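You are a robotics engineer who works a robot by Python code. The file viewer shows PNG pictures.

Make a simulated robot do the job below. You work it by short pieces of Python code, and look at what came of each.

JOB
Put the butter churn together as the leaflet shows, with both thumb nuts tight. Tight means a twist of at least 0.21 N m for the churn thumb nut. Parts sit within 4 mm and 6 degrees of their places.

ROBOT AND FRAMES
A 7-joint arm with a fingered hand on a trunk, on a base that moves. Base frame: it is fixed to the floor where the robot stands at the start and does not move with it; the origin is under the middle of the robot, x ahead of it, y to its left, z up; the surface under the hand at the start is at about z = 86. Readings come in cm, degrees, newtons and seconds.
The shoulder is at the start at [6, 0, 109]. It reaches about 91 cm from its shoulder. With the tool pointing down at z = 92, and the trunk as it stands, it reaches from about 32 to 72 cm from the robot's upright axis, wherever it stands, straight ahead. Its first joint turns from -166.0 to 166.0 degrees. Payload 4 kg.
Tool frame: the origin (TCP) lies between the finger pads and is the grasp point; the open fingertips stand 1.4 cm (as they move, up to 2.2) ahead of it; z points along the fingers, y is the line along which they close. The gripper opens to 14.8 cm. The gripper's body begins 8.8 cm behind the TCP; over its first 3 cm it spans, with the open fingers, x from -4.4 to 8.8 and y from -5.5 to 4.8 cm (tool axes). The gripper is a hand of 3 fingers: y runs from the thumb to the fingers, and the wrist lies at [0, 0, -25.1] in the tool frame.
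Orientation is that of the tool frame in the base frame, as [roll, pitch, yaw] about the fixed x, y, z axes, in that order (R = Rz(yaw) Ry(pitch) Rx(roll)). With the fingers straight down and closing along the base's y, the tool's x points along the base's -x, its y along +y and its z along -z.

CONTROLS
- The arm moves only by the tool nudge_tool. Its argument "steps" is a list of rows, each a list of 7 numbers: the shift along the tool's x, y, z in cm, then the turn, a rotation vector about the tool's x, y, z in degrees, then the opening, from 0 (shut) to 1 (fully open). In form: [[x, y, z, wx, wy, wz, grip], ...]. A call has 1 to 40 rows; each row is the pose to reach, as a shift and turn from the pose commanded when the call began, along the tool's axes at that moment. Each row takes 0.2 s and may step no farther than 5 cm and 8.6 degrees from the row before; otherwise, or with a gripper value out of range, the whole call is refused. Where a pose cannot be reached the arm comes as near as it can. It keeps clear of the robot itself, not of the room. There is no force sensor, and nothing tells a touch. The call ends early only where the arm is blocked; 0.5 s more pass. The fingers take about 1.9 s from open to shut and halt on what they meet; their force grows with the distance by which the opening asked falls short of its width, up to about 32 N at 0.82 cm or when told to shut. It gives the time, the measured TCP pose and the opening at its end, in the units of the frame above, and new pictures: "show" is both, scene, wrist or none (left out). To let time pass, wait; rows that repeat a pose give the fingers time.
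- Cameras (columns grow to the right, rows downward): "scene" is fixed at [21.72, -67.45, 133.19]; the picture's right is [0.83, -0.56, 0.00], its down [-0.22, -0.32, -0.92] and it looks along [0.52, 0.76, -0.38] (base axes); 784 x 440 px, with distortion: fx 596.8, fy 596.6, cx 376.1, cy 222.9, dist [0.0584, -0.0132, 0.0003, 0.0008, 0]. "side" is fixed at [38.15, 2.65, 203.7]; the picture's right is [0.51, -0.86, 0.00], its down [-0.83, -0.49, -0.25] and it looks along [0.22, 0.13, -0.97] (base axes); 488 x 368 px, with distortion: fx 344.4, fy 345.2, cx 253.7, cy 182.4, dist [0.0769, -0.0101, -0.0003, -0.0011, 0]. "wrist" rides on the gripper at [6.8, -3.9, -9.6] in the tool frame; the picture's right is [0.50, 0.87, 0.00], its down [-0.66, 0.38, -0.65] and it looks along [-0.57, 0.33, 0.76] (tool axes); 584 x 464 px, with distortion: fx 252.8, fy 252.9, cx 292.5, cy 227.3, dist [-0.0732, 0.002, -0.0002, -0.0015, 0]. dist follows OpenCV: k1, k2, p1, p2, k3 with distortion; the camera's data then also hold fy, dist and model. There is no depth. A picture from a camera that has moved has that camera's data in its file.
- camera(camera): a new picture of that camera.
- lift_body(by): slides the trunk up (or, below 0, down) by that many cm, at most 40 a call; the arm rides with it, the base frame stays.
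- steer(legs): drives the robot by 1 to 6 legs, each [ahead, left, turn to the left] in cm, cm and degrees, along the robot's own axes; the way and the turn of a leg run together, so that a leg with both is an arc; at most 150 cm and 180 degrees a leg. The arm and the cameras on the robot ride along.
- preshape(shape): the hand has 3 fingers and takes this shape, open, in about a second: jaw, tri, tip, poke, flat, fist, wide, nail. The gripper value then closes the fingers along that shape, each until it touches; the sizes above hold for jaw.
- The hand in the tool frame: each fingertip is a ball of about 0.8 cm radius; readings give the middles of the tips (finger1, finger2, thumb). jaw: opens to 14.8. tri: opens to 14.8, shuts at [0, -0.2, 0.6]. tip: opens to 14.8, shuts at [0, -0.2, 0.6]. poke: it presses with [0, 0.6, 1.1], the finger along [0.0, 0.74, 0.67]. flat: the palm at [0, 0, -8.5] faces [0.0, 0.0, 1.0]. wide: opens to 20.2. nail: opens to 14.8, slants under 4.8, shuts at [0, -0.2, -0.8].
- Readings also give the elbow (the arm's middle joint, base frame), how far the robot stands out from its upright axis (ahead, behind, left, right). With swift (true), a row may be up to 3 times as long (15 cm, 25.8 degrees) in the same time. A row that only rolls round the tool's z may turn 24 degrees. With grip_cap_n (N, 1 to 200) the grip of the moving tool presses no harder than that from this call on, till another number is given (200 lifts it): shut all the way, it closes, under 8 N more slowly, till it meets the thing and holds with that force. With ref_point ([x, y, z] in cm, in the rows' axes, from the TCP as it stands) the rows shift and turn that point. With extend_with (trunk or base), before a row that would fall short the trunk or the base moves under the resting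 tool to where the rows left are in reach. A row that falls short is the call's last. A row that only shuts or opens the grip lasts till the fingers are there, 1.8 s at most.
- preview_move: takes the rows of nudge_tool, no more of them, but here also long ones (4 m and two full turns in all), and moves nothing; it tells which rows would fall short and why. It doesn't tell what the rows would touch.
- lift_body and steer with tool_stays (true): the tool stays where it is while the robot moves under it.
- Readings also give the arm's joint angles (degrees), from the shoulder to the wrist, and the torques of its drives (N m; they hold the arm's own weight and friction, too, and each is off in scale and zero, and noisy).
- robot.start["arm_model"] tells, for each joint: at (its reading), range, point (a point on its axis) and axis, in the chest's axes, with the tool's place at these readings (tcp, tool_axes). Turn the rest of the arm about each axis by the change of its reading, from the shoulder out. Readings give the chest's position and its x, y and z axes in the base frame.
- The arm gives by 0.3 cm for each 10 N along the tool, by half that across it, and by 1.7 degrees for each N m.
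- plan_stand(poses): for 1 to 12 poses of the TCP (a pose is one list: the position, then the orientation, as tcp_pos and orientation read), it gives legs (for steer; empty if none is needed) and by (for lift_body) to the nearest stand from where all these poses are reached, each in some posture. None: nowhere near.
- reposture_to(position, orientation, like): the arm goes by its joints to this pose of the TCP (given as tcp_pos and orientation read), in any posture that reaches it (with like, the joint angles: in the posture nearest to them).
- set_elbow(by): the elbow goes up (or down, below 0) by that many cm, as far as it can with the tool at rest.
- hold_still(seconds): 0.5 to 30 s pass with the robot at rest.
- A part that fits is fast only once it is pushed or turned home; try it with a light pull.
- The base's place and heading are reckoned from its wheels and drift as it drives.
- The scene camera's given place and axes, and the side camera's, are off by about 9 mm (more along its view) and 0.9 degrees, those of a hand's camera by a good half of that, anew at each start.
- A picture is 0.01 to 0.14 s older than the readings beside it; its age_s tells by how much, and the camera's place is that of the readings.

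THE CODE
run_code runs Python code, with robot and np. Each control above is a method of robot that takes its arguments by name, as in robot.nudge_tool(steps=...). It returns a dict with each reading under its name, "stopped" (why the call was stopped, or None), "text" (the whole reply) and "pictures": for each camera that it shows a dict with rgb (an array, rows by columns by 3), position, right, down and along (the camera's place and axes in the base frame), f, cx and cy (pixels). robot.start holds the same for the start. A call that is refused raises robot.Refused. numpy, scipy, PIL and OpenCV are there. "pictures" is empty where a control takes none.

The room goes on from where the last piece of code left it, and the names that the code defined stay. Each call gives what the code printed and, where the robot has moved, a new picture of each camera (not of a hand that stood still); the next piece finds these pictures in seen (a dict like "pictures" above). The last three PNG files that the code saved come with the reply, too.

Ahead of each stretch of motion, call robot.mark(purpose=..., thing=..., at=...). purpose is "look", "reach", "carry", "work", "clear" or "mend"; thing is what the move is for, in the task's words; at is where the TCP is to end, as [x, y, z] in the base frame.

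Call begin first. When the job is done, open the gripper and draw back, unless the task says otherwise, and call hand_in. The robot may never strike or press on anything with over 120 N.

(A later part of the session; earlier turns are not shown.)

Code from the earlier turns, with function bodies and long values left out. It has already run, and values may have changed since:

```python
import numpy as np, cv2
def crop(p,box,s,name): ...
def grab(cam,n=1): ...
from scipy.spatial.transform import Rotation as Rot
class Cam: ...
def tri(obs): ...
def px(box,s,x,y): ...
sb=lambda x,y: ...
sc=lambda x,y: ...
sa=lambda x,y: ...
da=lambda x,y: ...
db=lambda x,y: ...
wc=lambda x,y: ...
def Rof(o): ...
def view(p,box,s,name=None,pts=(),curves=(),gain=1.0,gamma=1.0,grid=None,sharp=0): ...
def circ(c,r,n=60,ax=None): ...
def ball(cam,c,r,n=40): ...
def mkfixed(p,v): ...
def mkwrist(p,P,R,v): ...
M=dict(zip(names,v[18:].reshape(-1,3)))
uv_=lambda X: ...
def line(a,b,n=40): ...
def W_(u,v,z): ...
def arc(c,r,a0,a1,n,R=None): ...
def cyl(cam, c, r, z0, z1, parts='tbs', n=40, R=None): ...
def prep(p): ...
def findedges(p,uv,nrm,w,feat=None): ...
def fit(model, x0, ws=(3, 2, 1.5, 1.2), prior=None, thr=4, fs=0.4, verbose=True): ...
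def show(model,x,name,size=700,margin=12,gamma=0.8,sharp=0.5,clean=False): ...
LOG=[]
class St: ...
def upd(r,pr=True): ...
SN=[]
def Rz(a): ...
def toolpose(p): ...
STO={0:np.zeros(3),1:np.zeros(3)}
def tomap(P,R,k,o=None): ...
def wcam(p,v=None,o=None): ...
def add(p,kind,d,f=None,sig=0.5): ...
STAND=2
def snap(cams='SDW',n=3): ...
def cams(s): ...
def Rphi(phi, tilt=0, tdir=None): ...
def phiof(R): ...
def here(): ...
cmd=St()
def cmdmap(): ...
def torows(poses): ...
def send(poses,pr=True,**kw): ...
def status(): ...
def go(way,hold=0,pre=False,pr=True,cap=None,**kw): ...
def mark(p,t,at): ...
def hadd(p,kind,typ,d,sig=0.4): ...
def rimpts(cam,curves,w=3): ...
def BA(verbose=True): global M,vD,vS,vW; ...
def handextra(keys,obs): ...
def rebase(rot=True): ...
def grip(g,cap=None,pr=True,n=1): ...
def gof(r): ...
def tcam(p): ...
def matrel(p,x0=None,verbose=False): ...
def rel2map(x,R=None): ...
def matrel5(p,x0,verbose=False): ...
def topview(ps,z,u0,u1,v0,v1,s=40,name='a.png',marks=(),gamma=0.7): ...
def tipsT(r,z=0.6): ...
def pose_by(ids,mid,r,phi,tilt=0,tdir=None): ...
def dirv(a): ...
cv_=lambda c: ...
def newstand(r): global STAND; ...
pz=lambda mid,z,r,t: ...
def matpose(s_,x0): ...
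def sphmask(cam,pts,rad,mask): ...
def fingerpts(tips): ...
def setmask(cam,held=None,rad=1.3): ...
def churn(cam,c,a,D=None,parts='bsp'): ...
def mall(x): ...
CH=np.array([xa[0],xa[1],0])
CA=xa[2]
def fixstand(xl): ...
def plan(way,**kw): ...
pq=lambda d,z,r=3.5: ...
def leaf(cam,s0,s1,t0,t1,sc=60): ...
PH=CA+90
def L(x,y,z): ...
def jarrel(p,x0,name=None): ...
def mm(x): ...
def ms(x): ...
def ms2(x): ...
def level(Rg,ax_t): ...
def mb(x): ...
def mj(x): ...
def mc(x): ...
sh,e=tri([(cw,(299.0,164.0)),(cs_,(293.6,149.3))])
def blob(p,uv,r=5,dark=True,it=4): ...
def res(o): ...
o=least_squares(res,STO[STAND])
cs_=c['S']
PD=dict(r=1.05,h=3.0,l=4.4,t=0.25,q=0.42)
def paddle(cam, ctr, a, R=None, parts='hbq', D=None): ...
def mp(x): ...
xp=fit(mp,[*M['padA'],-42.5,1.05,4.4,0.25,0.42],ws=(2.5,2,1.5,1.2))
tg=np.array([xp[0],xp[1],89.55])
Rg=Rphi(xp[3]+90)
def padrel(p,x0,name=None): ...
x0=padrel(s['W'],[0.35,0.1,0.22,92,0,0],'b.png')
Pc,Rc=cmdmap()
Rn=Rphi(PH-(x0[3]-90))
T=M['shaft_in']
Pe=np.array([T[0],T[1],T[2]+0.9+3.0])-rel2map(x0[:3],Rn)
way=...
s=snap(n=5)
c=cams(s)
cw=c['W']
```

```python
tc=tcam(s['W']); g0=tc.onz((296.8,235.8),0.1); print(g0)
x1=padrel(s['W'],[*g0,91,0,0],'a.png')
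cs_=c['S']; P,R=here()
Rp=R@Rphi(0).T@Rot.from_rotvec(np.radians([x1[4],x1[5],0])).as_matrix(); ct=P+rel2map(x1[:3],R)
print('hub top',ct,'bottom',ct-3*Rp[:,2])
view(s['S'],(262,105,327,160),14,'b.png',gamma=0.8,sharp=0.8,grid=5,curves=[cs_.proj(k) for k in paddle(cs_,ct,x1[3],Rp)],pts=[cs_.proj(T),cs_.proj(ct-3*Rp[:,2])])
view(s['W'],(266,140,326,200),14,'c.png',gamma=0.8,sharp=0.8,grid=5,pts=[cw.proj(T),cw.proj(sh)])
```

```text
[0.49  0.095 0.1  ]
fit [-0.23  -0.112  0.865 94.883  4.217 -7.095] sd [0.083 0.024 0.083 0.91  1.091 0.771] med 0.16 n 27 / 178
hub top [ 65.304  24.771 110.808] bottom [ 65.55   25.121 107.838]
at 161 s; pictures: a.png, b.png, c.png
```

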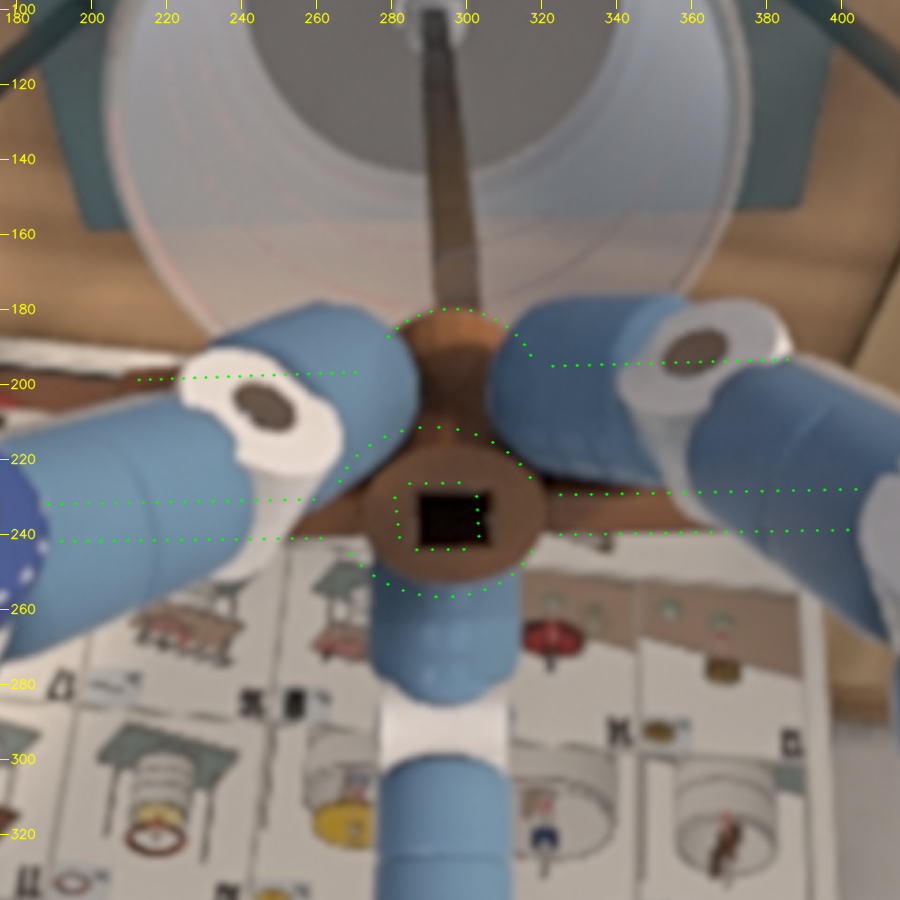

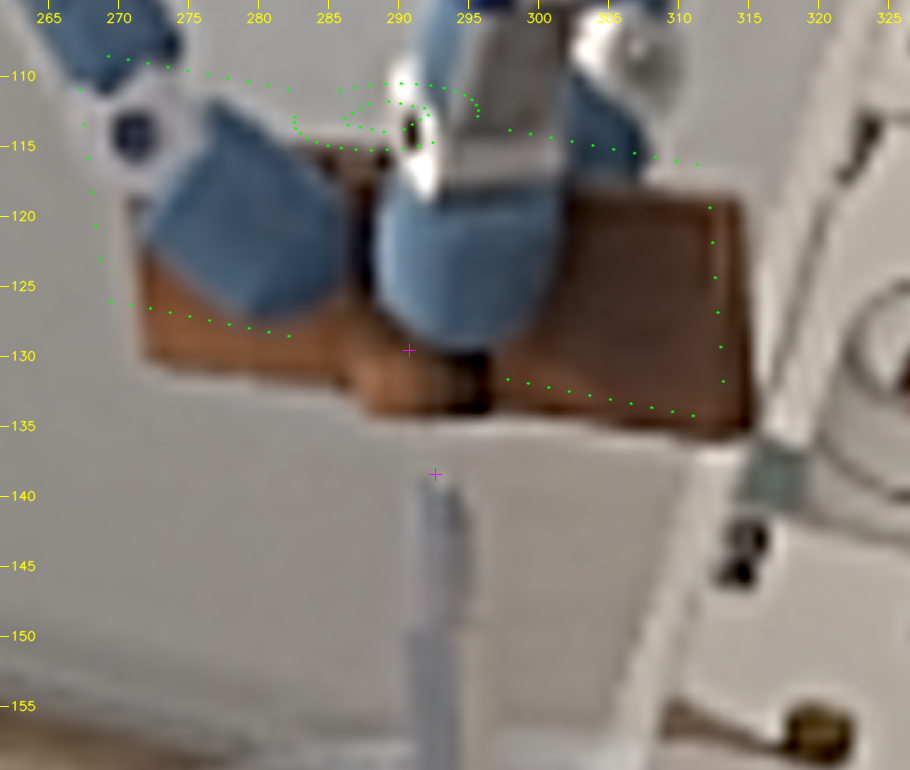

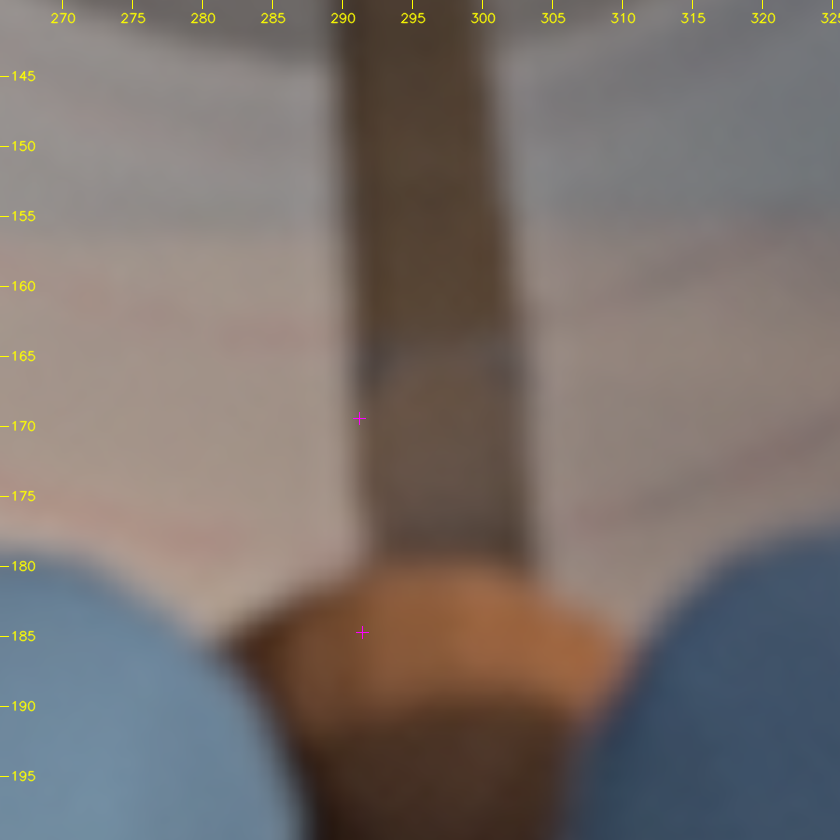

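```python
def nearmask(p,cam,rad=0.95,ids=(0,2)):
    mk=np.zeros(p['rgb'].shape[:2],np.uint8); F=fingerpts(p['tips']).reshape(3,-1,3)
    sphmask(cam,F[list(ids)].reshape(-1,3)@Rphi(0).T,rad,mk); p['mask']=mk>0
def padrel(p,x0,name=None):
    cam=tcam(p); nearmask(p,cam)
    def mm(x):
        R=Rot.from_rotvec(np.radians([x[4],x[5],0])).as_matrix(); Q=R@Rz(x[3]); Lp=lambda a,b,c_:x[:3]+Q@np.array([a,b,c_])
        o=paddle(cam,x[:3],x[3],R,'hq'); d=(cam.pos-x[:3])@Q; sy=np.sign(d[1])
        for sx in(-1,1):
            for (yy,zz) in ((-sy,-0.08),(sy,-2.92)): o.append(line(Lp(sx*1.3,yy*PD['t'],zz),Lp(sx*4.3,yy*PD['t'],zz),20))
        a=np.arctan2(d[1],d[0]); o.append(arc(Lp(0,0,-3),PD['r'],a-1,a+1,14,Q))
        return [(cam,k) for k in o]
    x=fit(mm,x0,ws=(4,3,2,1.5),prior=[1,1,0.5,10,4,4],thr=3)
    if name: show(mm,x,name,900)
    return x
def churnfit(s,name=None,parts='bp',held=None):
    cw=wcam(s['W']); setmask(cw,held)
    def mm(x): return [(cw,k) for k in churn(cw,x[:2],x[2],parts=parts)]
    x=fit(mm,[CH[0],CH[1],CA],ws=(6,4,2.5,1.5))
    if name: show(mm,x,name,900)
    return x
xl=churnfit(s,'b.png')
x1=padrel(s['W'],[*g0,91,0,0],'a.png')
```

```text
fit [ 65.231  24.452 -63.313] sd [0.007 0.011 0.046] med 0.24 n 167 / 192
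fit [ 0.567  0.088  0.046 88.864 -0.895 -0.169] sd [0.035 0.008 0.037 0.491 0.463 0.384] med 0.2 n 64 / 138
at 161 s; pictures: b.png, a.png
```

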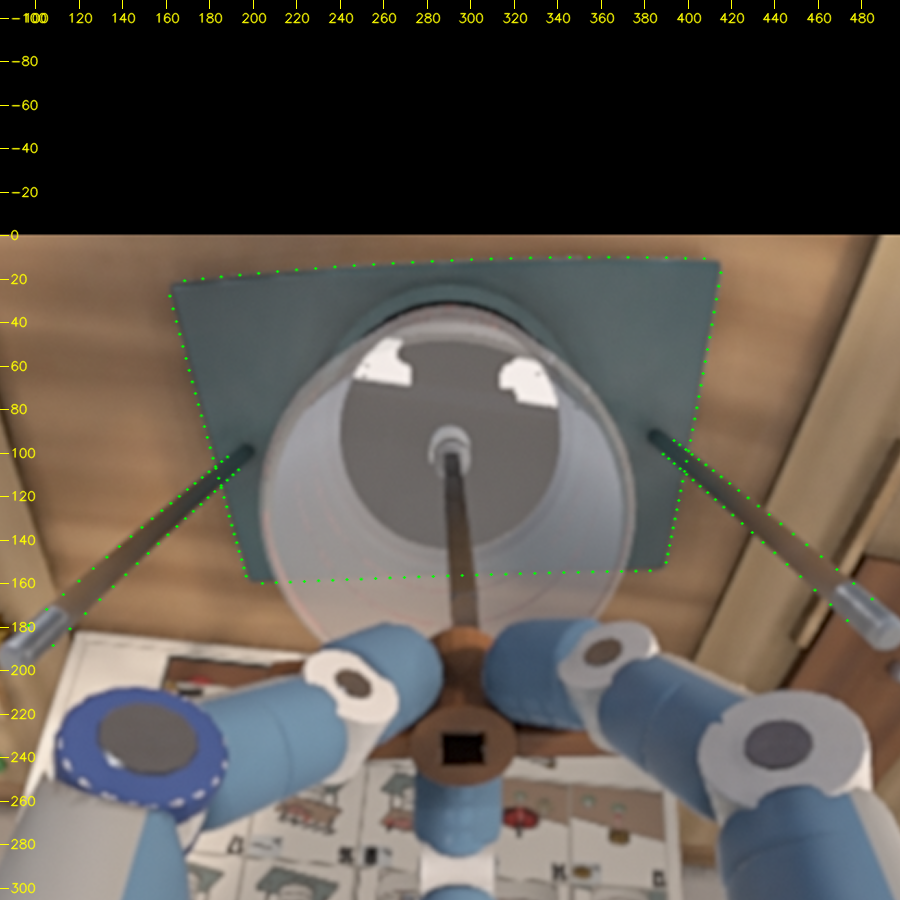

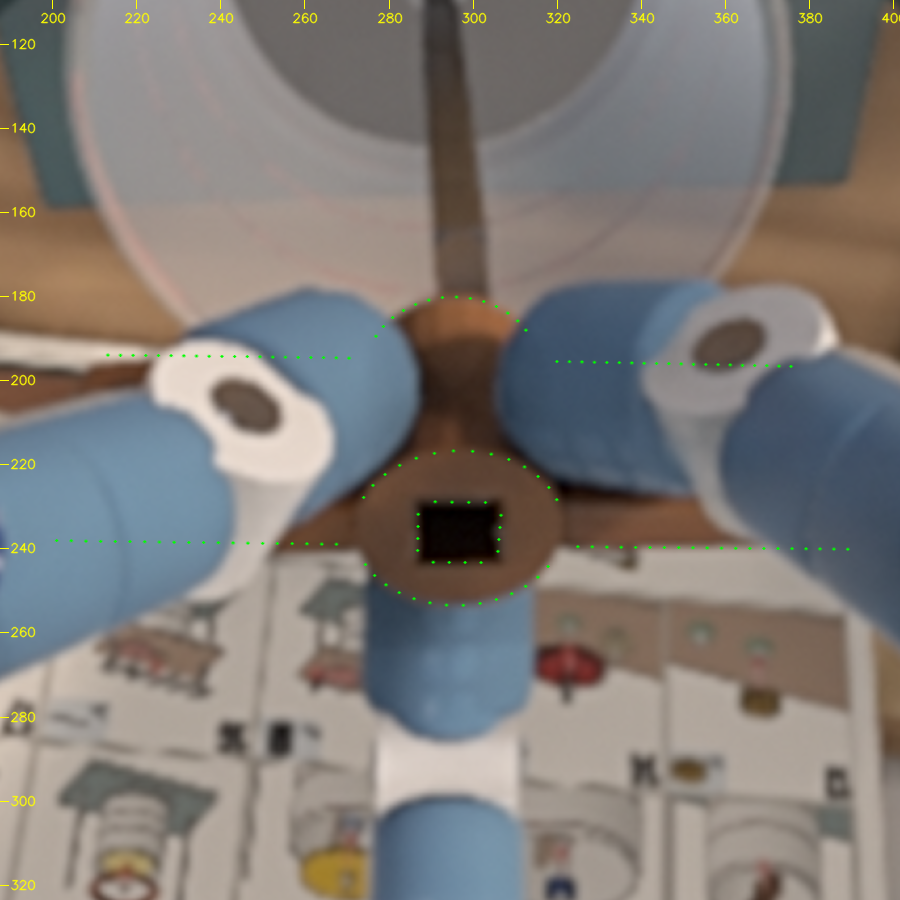

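```python
fixstand(xl); c=cams(s); cw,cs_=c['W'],c['S']; P,R=here()
Rp=R@Rphi(0).T@Rot.from_rotvec(np.radians([x1[4],x1[5],0])).as_matrix(); ct=P+rel2map(x1[:3],R); cb=ct-3*Rp[:,2]
print('hub top',ct,'bottom',cb,'T',T,'sh',sh)
sh2,e=tri([(cw,(297.0,169.5)),(cs_,(293.6,149.3))]); print('sh now',sh2,e)
view(s['S'],(262,105,327,160),14,'b.png',gamma=0.8,sharp=0.8,grid=5,curves=[cs_.proj(k) for k in paddle(cs_,ct,x1[3],Rp)]+[(cs_.proj(circ(cb,1.1,20)),1)],pts=[cs_.proj(T),cs_.proj(cb)])
sq=lambda ctr,h,a:np.vstack([line(np.array(ctr)+Rz(a+90*k)@[h,-h,0],np.array(ctr)+Rz(a+90*k)@[h,h,0],5) for k in range(4)])
view(s['W'],(266,140,326,200),14,'c.png',gamma=0.8,sharp=0.8,grid=5,pts=[cw.proj(T),cw.proj(sh)],curves=[cw.proj(sq(sh,0.36,PH))])
```

```text
stand 5 [-1.119 -0.102 -0.242]
hub top [ 65.995  24.914 109.989] bottom [ 66.02   24.872 106.989] T [ 65.667  24.876 106.316] sh [ 65.76   24.894 104.383]
sh now [ 65.671  24.853 104.377] [array([-0.,  0.]), array([-0.1,  0. ])]
at 161 s; pictures: b.png, c.png
```

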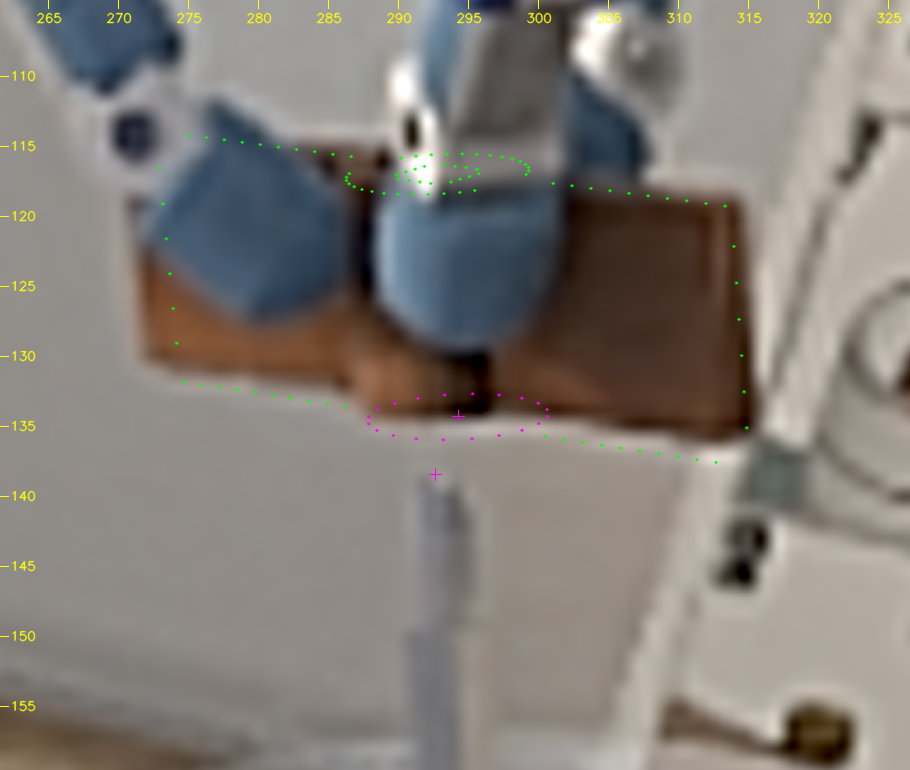

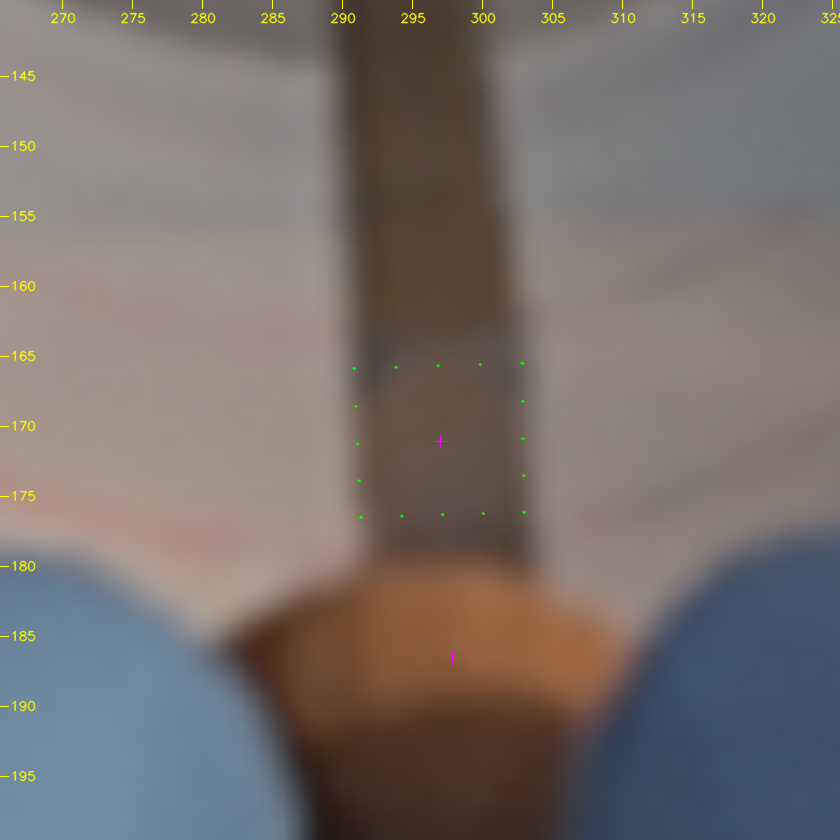

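```python
def padjoint(s,x0,name=None):
    c=cams(s); cw,cs_=c['W'],c['S']; nearmask(s['W'],tcam(s['W']))
    P,R=tomap(s['S']['P2'],s['S']['R2'],s['S']['stand']); mk=np.zeros(s['S']['rgb'].shape[:2],np.uint8)
    sphmask(cs_,P+fingerpts(s['S']['tips'])@R.T,1.1,mk); s['S']['mask']=mk>0
    def mm(x):
        R=Rot.from_rotvec(np.radians([x[4],x[5],0])).as_matrix(); Q=R@Rz(x[3]); Lp=lambda a,b,c_:x[:3]+Q@np.array([a,b,c_]); out=[]
        for cam in (cw,cs_):
            o=paddle(cam,x[:3],x[3],R,'hq') if cam is cw else []; d=(cam.pos-x[:3])@Q; sy=np.sign(d[1])
            for sx in(-1,1):
                for (yy,zz) in ((-sy,-0.06),(sy,-2.94)): o.append(line(Lp(sx*1.3,yy*PD['t'],zz),Lp(sx*4.3,yy*PD['t'],zz),20))
                if cam is cs_:
                    yy=-sy*sx*np.sign(d[0])
                    o.append(line(Lp(sx*(PD['l']-0.05),yy*PD['t']*0.7,-0.4),Lp(sx*(PD['l']-0.05),yy*PD['t']*0.7,-2.6),12))
            a=np.arctan2(d[1],d[0]); o.append(arc(Lp(0,0,-3),PD['r'],a-1,a+1,14,Q))
            out+=[(cam,k) for k in o]
        return out
    x=fit(mm,x0,ws=(3,2,1.5,1.2),prior=[1,1,0.5,10,4,4],thr=3)
    if name: show(mm,x,name,800)
    Rp=Rot.from_rotvec(np.radians([x[4],x[5],0])).as_matrix()
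    return x,x[:3]-3*Rp[:,2]
xq,cb=padjoint(s,[65.83,24.84,110.2,phiof(R)+x1[3],0,0],'a.png'); print(cb,T-cb)
```

```text
fit [ 65.86   24.859 110.154 117.255   0.31   -0.836] sd [0.012 0.01  0.013 0.339 0.261 0.268] med 0.15 n 139 / 256
[ 65.904  24.875 107.154] [-0.237  0.001 -0.838]
at 161 s; pictures: a.png
```

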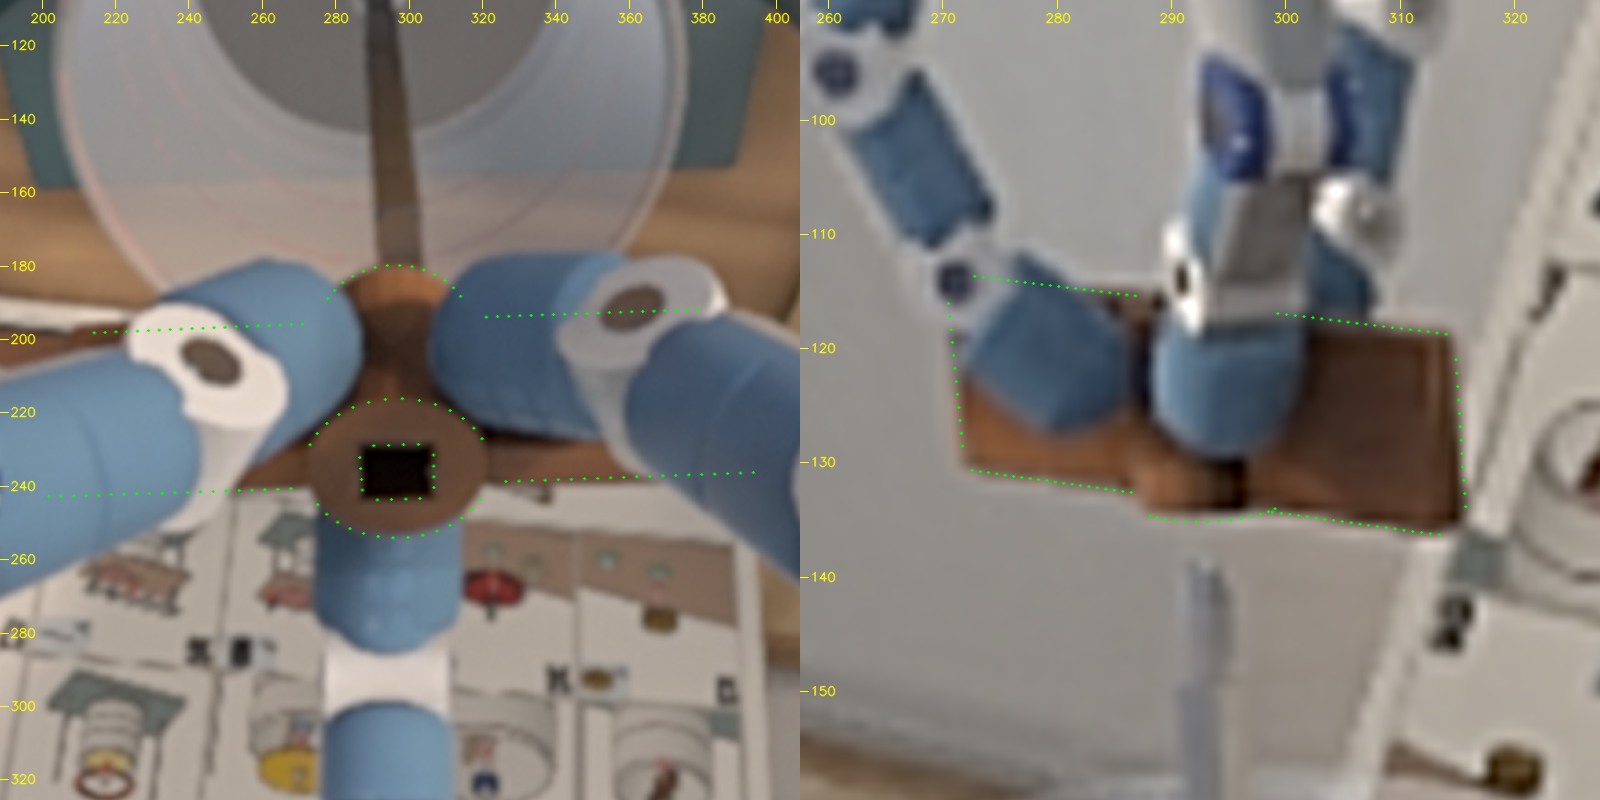

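```python
Pc,Rc=cmdmap(); Tt=np.array([65.68,24.86,106.32]); Cc=np.array([CH[0]+0.03,CH[1]+0.03,0])
def to(xy,z): return Pc+np.array([xy[0]-cb[0],xy[1]-cb[1],z-cb[2]])
go([dict(P=to(Tt,106.6),b=0.2),dict(P=to(Tt,105.6),b=0.3),dict(P=to(Cc,104.7),b=0.3),dict(P=to(Cc,103.3))],v=0.6,acc=0.4)
s=snap(n=4); c=cams(s); print(here()[0]); cw=c['W']
view(s['W'],(232,90,362,270),5,'a.png',gamma=0.8,sharp=0.6,grid=20)
view(s['S'],(255,115,335,185),10,'b.png',gamma=0.8,sharp=0.8,grid=10)
```

```text
t 162.8 map [ 64.98  23.9  106.34] phi 24.1 meas-cmd [0.09 0.17 0.2 ] [-0.11 -0.09 -0.17] w 1.48 g 0.000 
  q [-15.3, 25.8, 24.3, 94.6, -11.8, 62.2, -24.6] tq [-0.28, -13.4, 1.57, -6.33, -0.02, -0.07, -0.01] chest z 114.43 
  tips [[1.31, 0.64, 0.61], [-1.69, 0.95, 0.54], [0.0, -1.25, 0.57]]
[ 65.045  23.885 106.216]
at 163 s; pictures: scene, wrist, side, a.png, b.png
```

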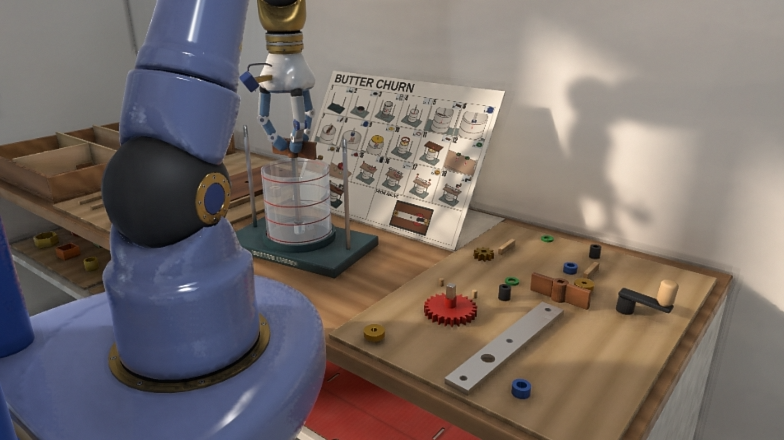

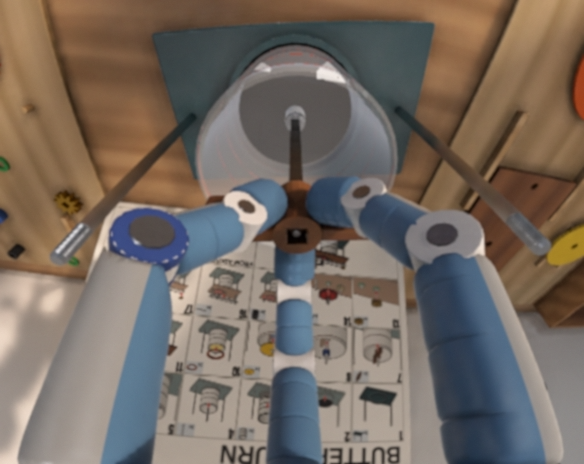

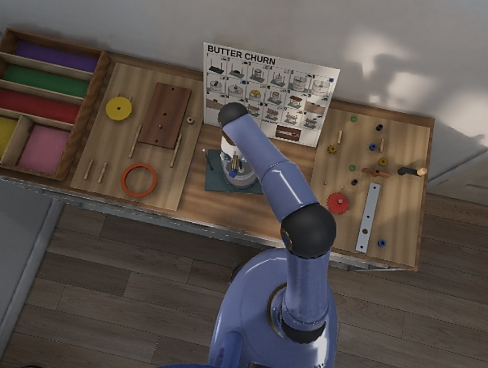

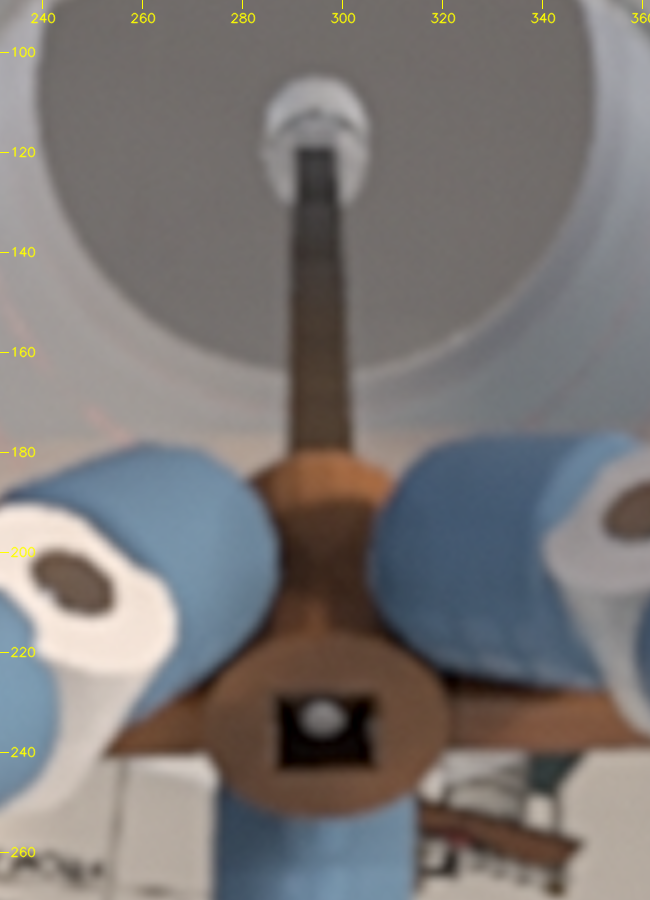

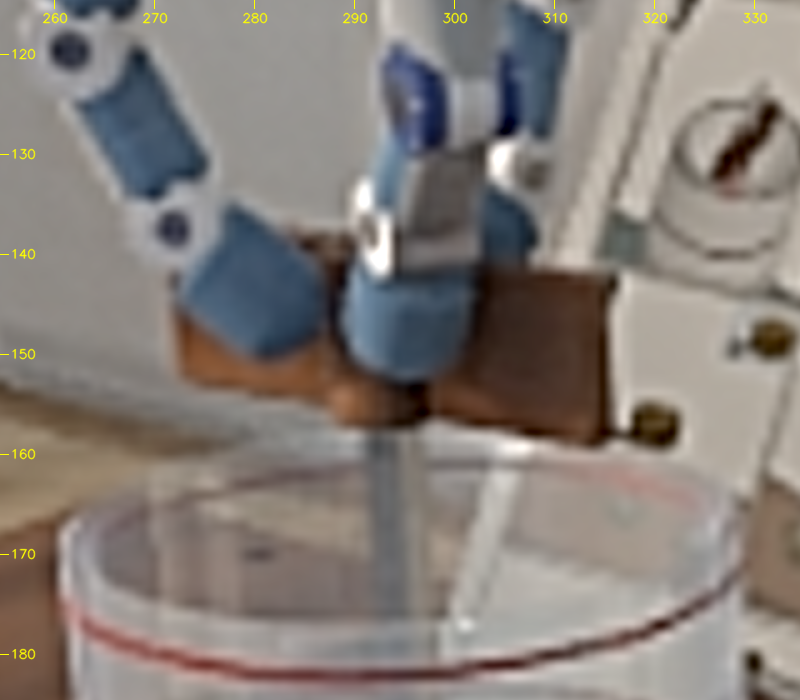

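```python
Pc,Rc=cmdmap(); P=here()[0]
Pl=Pc+[0,0,100.4-P[2]]
go([dict(P=Pl)],v=1.5,acc=0.6)
mark('clear','paddle',L(0,0,111))
send([(Pl,Rc,gof(2.4))]*2,pr=False)
go([dict(P=Pl+[0.2,0.1,10.5])],v=3,acc=0.9)
s=snap(n=5); c=cams(s); print(here()[0]); cw=c['W']
view(s['W'],(222,50,362,220),5,'a.png',gamma=0.8,sharp=0.6,grid=20)
view(s['S'],(255,125,335,250),7,'b.png',gamma=0.9,sharp=0.8,grid=10)
```

```text
t 164.2 map [ 64.98  23.89 100.28] phi 24.3 meas-cmd [ 0.09  0.16 -0.05] [-0.01 -0.1   0.03] w 1.6 g 0.000 
  q [-16.5, 30.3, 22.8, 99.0, -14.2, 53.5, -22.7] tq [-0.23, -14.28, 1.66, -5.69, 0.03, -0.09, -0.01] chest z 114.43 
  tips [[1.31, 0.64, 0.61], [-1.69, 0.95, 0.54], [0.05, -1.29, 0.42]]
t 167.4 map [ 65.22  24.04 110.85] phi 24.3 meas-cmd [0.13 0.2  0.02] [-0.01 -0.1   0.03] w 3.05 g 0.216 
  q [-15.1, 23.5, 24.8, 89.5, -10.3, 69.3, -25.9] tq [-0.46, -12.28, 1.37, -6.46, -0.06, -0.06, -0.01] chest z 114.43 
  tips [[2.03, 1.2, 0.58], [-2.03, 1.13, 0.64], [-0.04, -2.42, 0.58]]
[ 65.124  24.007 110.83 ]
at 167 s; pictures: scene, wrist, side, a.png, b.png
```

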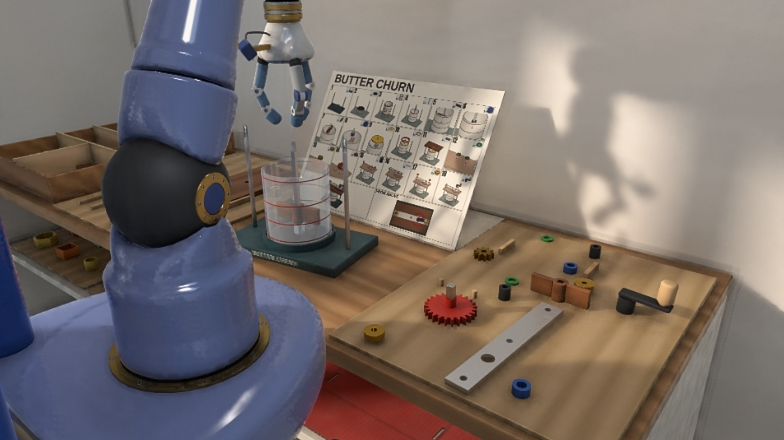

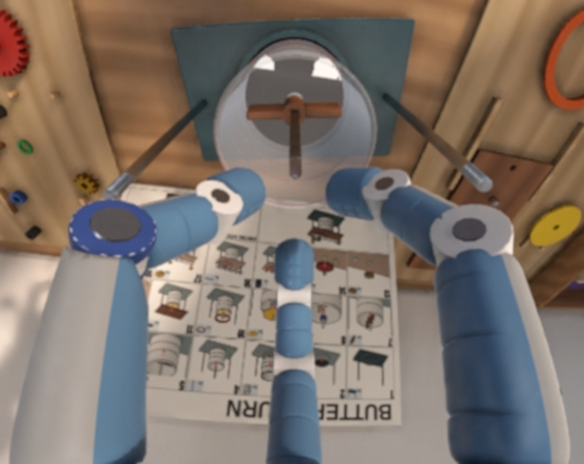

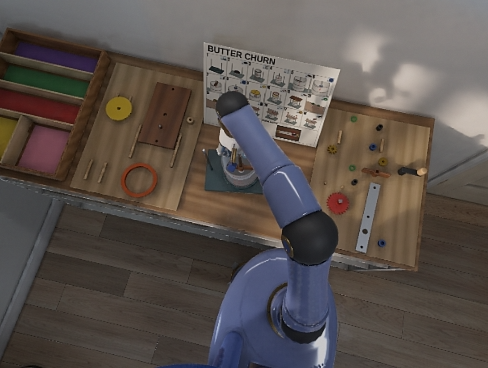

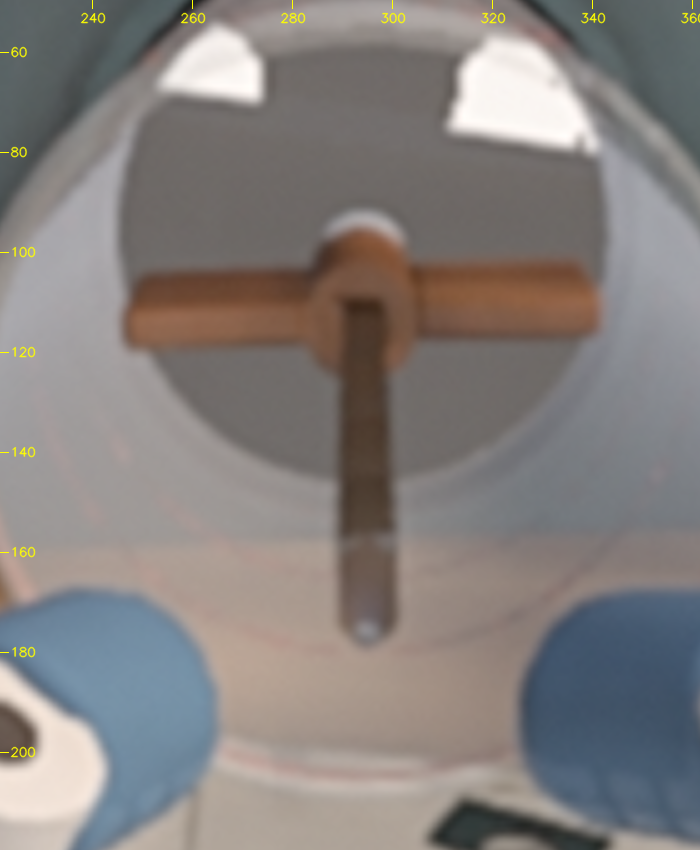

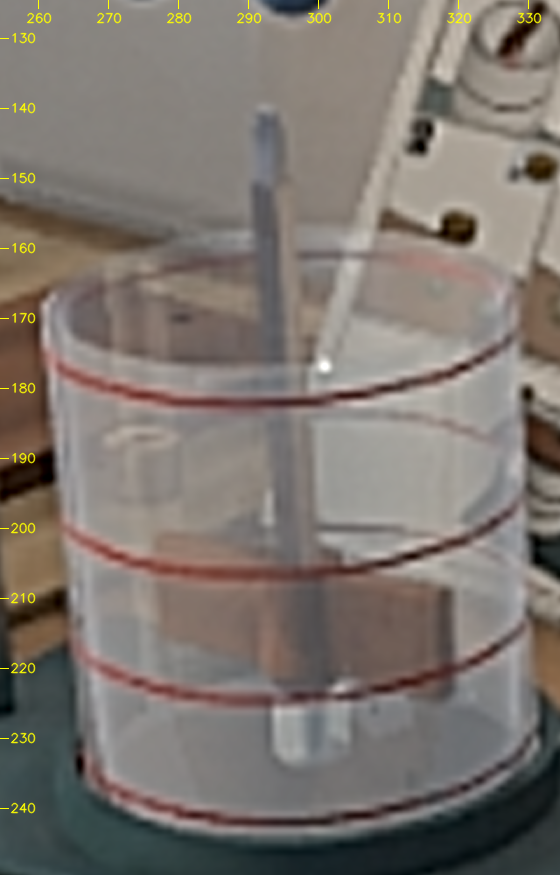

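```python
xs=[churnfit(o_) for o_ in SN[-3:]]; fixstand(np.mean(xs,0))
def recmd(n=5):
    d=np.mean([np.array(l['tcp_pos'])-l['cmdP'] for l in LOG[-n:] if 'cmdP' in l],0); d[2]=0
    cmd.P=cmd.P+d
    for l in LOG[-n:]:
        if 'cmdP' in l: l['cmdP']=l['cmdP']+d
    print('cmd shifted',d)
recmd(6)
c=cams(s); cw,cs_,cd=c['W'],c['S'],c['D']
T,e=tri([(cw,blob(s['W'],(295,175.5),3,False)),(cs_,(292.6,140.0))]); print('top',T,e)
xq=fit(lambda x:[(cw,k) for k in paddle(cw,x[:3],x[3],parts='hb')],[CH[0],CH[1],94.3,CA+180],prior=[1,1,.2,10])
def ringm(cam,x,r,ri,h,parts='tb',R=None,n=40):
    R=np.eye(3) if R is None else R
    o=cyl(cam,x[:3],r,-h,0,parts,n,R)
    if ri: o+=cyl(cam,x[:3],ri,-h,0,'t',max(12,n//2),R)
    return [(cam,k) for k in o]
for k in 'SD': s[k].pop('mask',None)
mm=lambda x:ringm(cs_,x,x[3],x[4],x[2]-86.76,'Tbs')+ringm(cd,x,x[3],x[4],x[2]-86.76,'Tb')
xb=fit(mm,[*M['blueA'],1.0,0.55],ws=(2,1.5,1.2)); show(mm,xb,'a.png',600)
```

```text
fit [ 65.277  24.087 -63.32 ] sd [0.007 0.01  0.045] med 0.25 n 167 / 192
fit [ 65.364  24.063 -63.275] sd [0.006 0.009 0.042] med 0.26 n 153 / 192
fit [ 65.265  24.099 -63.363] sd [0.007 0.008 0.041] med 0.19 n 170 / 192
stand 5 [-1.147 -0.097 -0.245]
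cmd shifted [0.07  0.162 0.   ]
top [ 65.51   24.181 106.307] [array([ 0.3, -0.3]), array([ 1. , -0.5])]
fit [ 64.983  24.01   95.451 115.972] sd [0.038 0.02  0.153 0.203] med 0.29 n 64 / 80
fit [ 67.469 -28.23   87.991   1.065   0.583] sd [0.019 0.016 0.024 0.009 0.014] med 0.12 n 118 / 136
at 167 s; pictures: a.png
```

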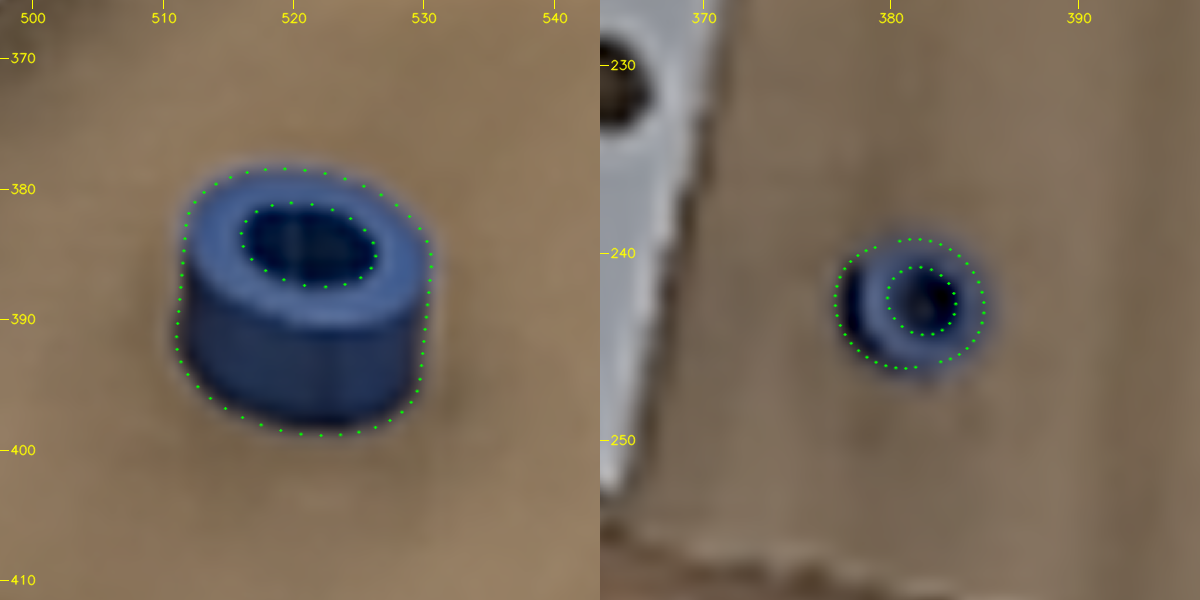

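```python
def leave(tg,zs=111.0,d=15):
    # a waypoint past the posts, on the way from the churn to tg
    e=np.array(tg[:2])-CH[:2]; e/=np.linalg.norm(e); return np.array([*(CH[:2]+d*e),zs])
def pick(tg,R,g,cap,thing,pre=None,h=4.5,shut=True,vd=1.5):
    tg=np.array(tg,float); mark('reach',thing,tg)
    way=(pre if pre is not None else [dict(P=leave(tg,max(111,cmdmap()[0][2])),b=6)])+[dict(P=tg+[0,0,h],R=R,g=g,b=min(2.5,h*0.55)),dict(P=tg,v=vd)]
    go(way,v=4.5,acc=1.1,pr=not shut)
    if shut: grip(0,cap=cap)
pick([67.47,-28.23,88.3],Rphi(24.3),gof(2.7),10,'blue spacer')
s=snap(n=4); c=cams(s); print(here()[0]); cw=c['W']
view(s['W'],(212,140,372,280),6,'a.png',gamma=0.8,sharp=0.6,grid=20,curves=[cw.proj(k) for _,k in ringm(cw,xb,1.06,0.58,1.2)])
```

```text
t 173.6 map [ 67.47 -28.4   88.4 ] phi 24.1 meas-cmd [ 0.   -0.17  0.1 ] [-0.02 -0.2  -0.24] w 0.0 g 0.000 
  q [41.7, 30.3, -0.9, 126.2, 1.3, 23.3, -111.3] tq [-0.46, -10.87, -0.45, -2.43, -0.11, 0.16, 0.0] chest z 114.43 
  tips [[0.6, 0.3, 0.63], [-0.48, 0.26, 0.61], [-0.06, -0.56, 0.49]]
[ 67.49  -28.284  88.344]
at 174 s; pictures: scene, wrist, side, a.png
```

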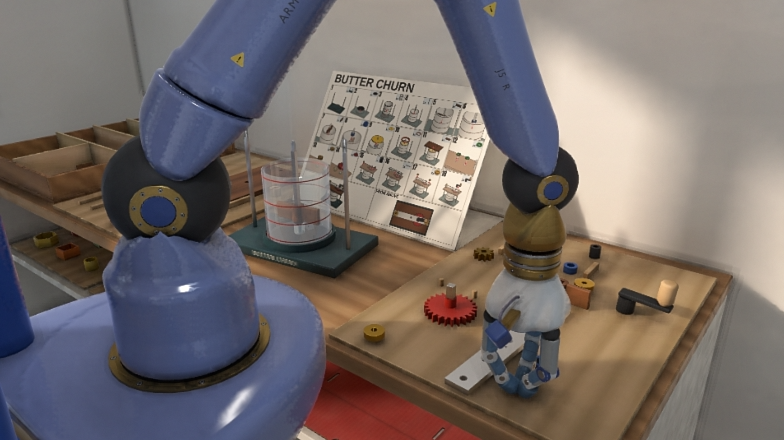

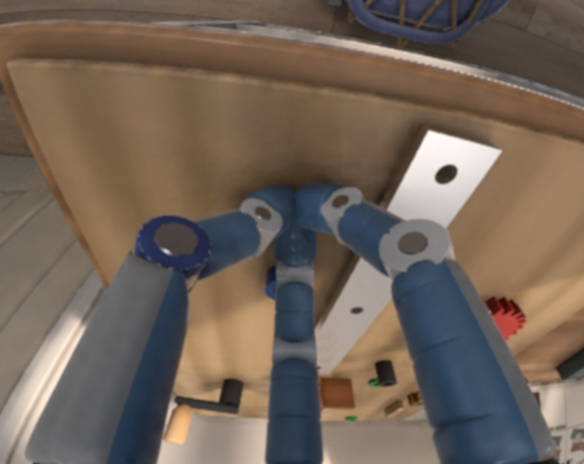

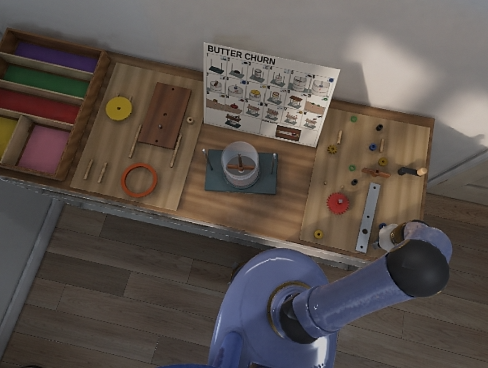

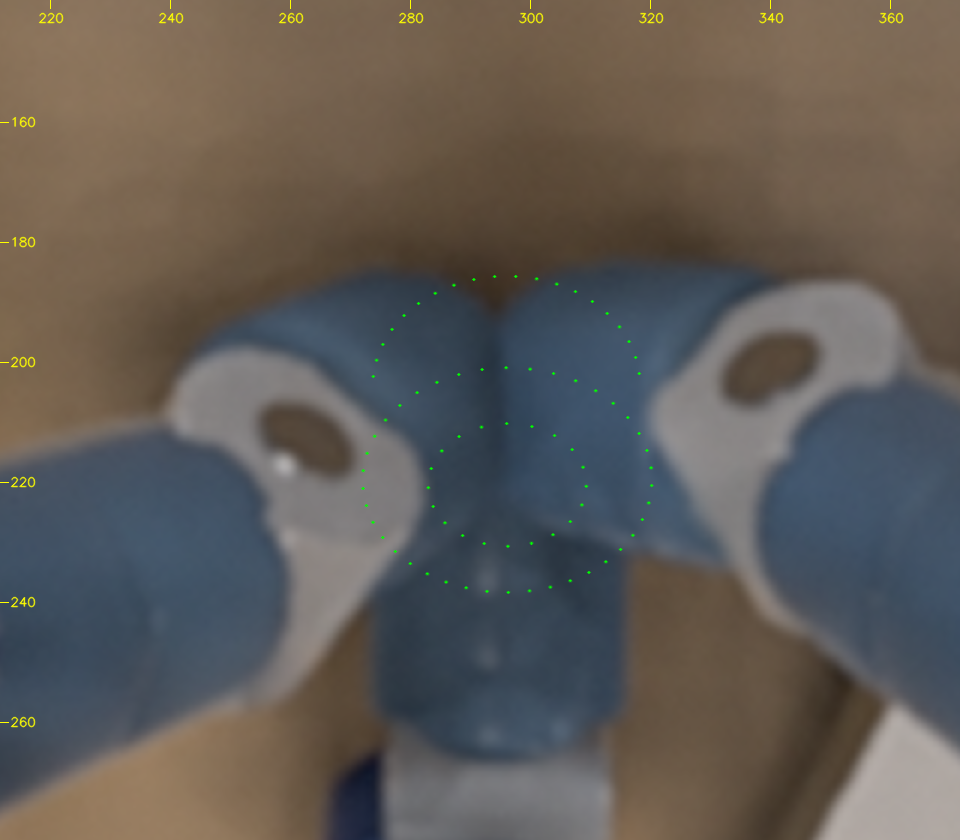

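```python
cs_=c['S']; cd=c['D']
for k,uv,r_ in (('br_h0',(446,174),14),('br_h2',(357,310),7)):
    b=blob(s['W'],uv,r_); print(k,b,cw.onz(b,M[k][2])-M[k])
view(s['W'],(240,240,330,330),9,'a.png',gamma=0.7,sharp=0.6,grid=10)
view(s['S'],(480,335,580,410),10,'b.png',gamma=0.8,sharp=0.8,grid=10,pts=[cs_.proj(xb[:3])])
for l in LOG[-3:]: print({k:l[k] for k in ('clock','tcp_pos','width','fingertips','joint torques','stopped')}); print(l['text'][:600])
print(cw.onz((266,283),87.4))
```

```text
br_h0 [445.724 173.91 ] [-0.119 -0.467  0.   ]
br_h2 [356.364 310.098] [-0.18  -0.448  0.   ]
{'clock': 167.4, 'tcp_pos': [66.18, 24.29, 110.85], 'width': 3.05, 'fingertips': [[2.03, 1.2, 0.58], [-2.03, 1.13, 0.64], [-0.04, -2.42, 0.58]], 'joint torques': [-0.46, -12.28, 1.37, -6.46, -0.06, -0.06, -0.01], 'stopped': None}
clock: 167.4
tcp_pos: [66.18, 24.29, 110.85]
orientation: [-180.0, 0.1, 174.5]
width: 3.05
shape: jaw
fingertips: [[2.03, 1.2, 0.58], [-2.03, 1.13, 0.64], [-0.04, -2.42, 0.58]]
joint angles: [-15.1, 23.5, 24.8, 89.5, -10.3, 69.3, -25.9]
joint torques: [-0.46, -12.28, 1.37, -6.46, -0.06, -0.06, -0.01]
elbow: [49.11, -2.24, 143.83]
joints allow a turn about the tool's z of: [210.0, -180.0]
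trunk travel left (down, up): [-57.9, 1.1]
robot x, y, heading: [29.98, -13.67, 16.9]
stands out: [52.0, 31.3, 33.5, 28.4]
chest position: [30.05, -14.03, 114.43]
chest axes: [[0.9577, 0.2878, -0.0001], [-0.28
{'clock': 171.7, 'tcp_pos': [68.56, -28.13, 88.39], 'width': 3.74, 'fingertips': [[2.4, 1.45, 0.59], [-2.3, 1.34, 0.54], [0.03, -2.7, 0.56]], 'joint torques': [0.17, -11.4, 0.11, -3.16, -0.01, -0.15, -0.06], 'stopped': None}
clock: 171.7
tcp_pos: [68.56, -28.13, 88.39]
orientation: [-180.0, 0.1, 174.5]
width: 3.74
shape: jaw
fingertips: [[2.4, 1.45, 0.59], [-2.3, 1.34, 0.54], [0.03, -2.7, 0.56]]
joint angles: [41.7, 30.3, -0.9, 126.2, 1.3, 23.4, -111.3]
joint torques: [0.17, -11.4, 0.11, -3.16, -0.01, -0.15, -0.06]
elbow: [54.42, -20.68, 141.56]
joints allow a turn about the tool's z of: [340.0, -120.0]
trunk travel left (down, up): [-57.9, 1.1]
robot x, y, heading: [29.98, -13.66, 16.9]
stands out: [39.5, 31.3, 33.5, 31.3]
chest position: [30.03, -14.05, 114.44]
chest axes: [[0.9577, 0.2878, 0.0002], [-0.2878, 0.
{'clock': 173.6, 'tcp_pos': [68.68, -28.14, 88.4], 'width': 0.0, 'fingertips': [[0.6, 0.3, 0.63], [-0.48, 0.26, 0.61], [-0.06, -0.56, 0.49]], 'joint torques': [-0.46, -10.87, -0.45, -2.43, -0.11, 0.16, 0.0], 'stopped': None}
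clock: 173.6
tcp_pos: [68.68, -28.14, 88.4]
orientation: [-180.0, 0.2, 174.3]
width: 0.0
shape: jaw
fingertips: [[0.6, 0.3, 0.63], [-0.48, 0.26, 0.61], [-0.06, -0.56, 0.49]]
joint angles: [41.7, 30.3, -0.9, 126.2, 1.3, 23.3, -111.3]
joint torques: [-0.46, -10.87, -0.45, -2.43, -0.11, 0.16, 0.0]
elbow: [54.42, -20.68, 141.56]
joints allow a turn about the tool's z of: [340.0, -120.0]
trunk travel left (down, up): [-57.9, 1.1]
robot x, y, heading: [29.98, -13.67, 16.9]
stands out: [38.5, 31.3, 33.5, 30.2]
chest position: [30.05, -14.05, 114.43]
chest axes: [[0.9577, 0.2878, 0.0], [-0.2878, 0.957
[ 73.007 -27.604  87.4  ]
at 174 s; pictures: a.png, b.png
```

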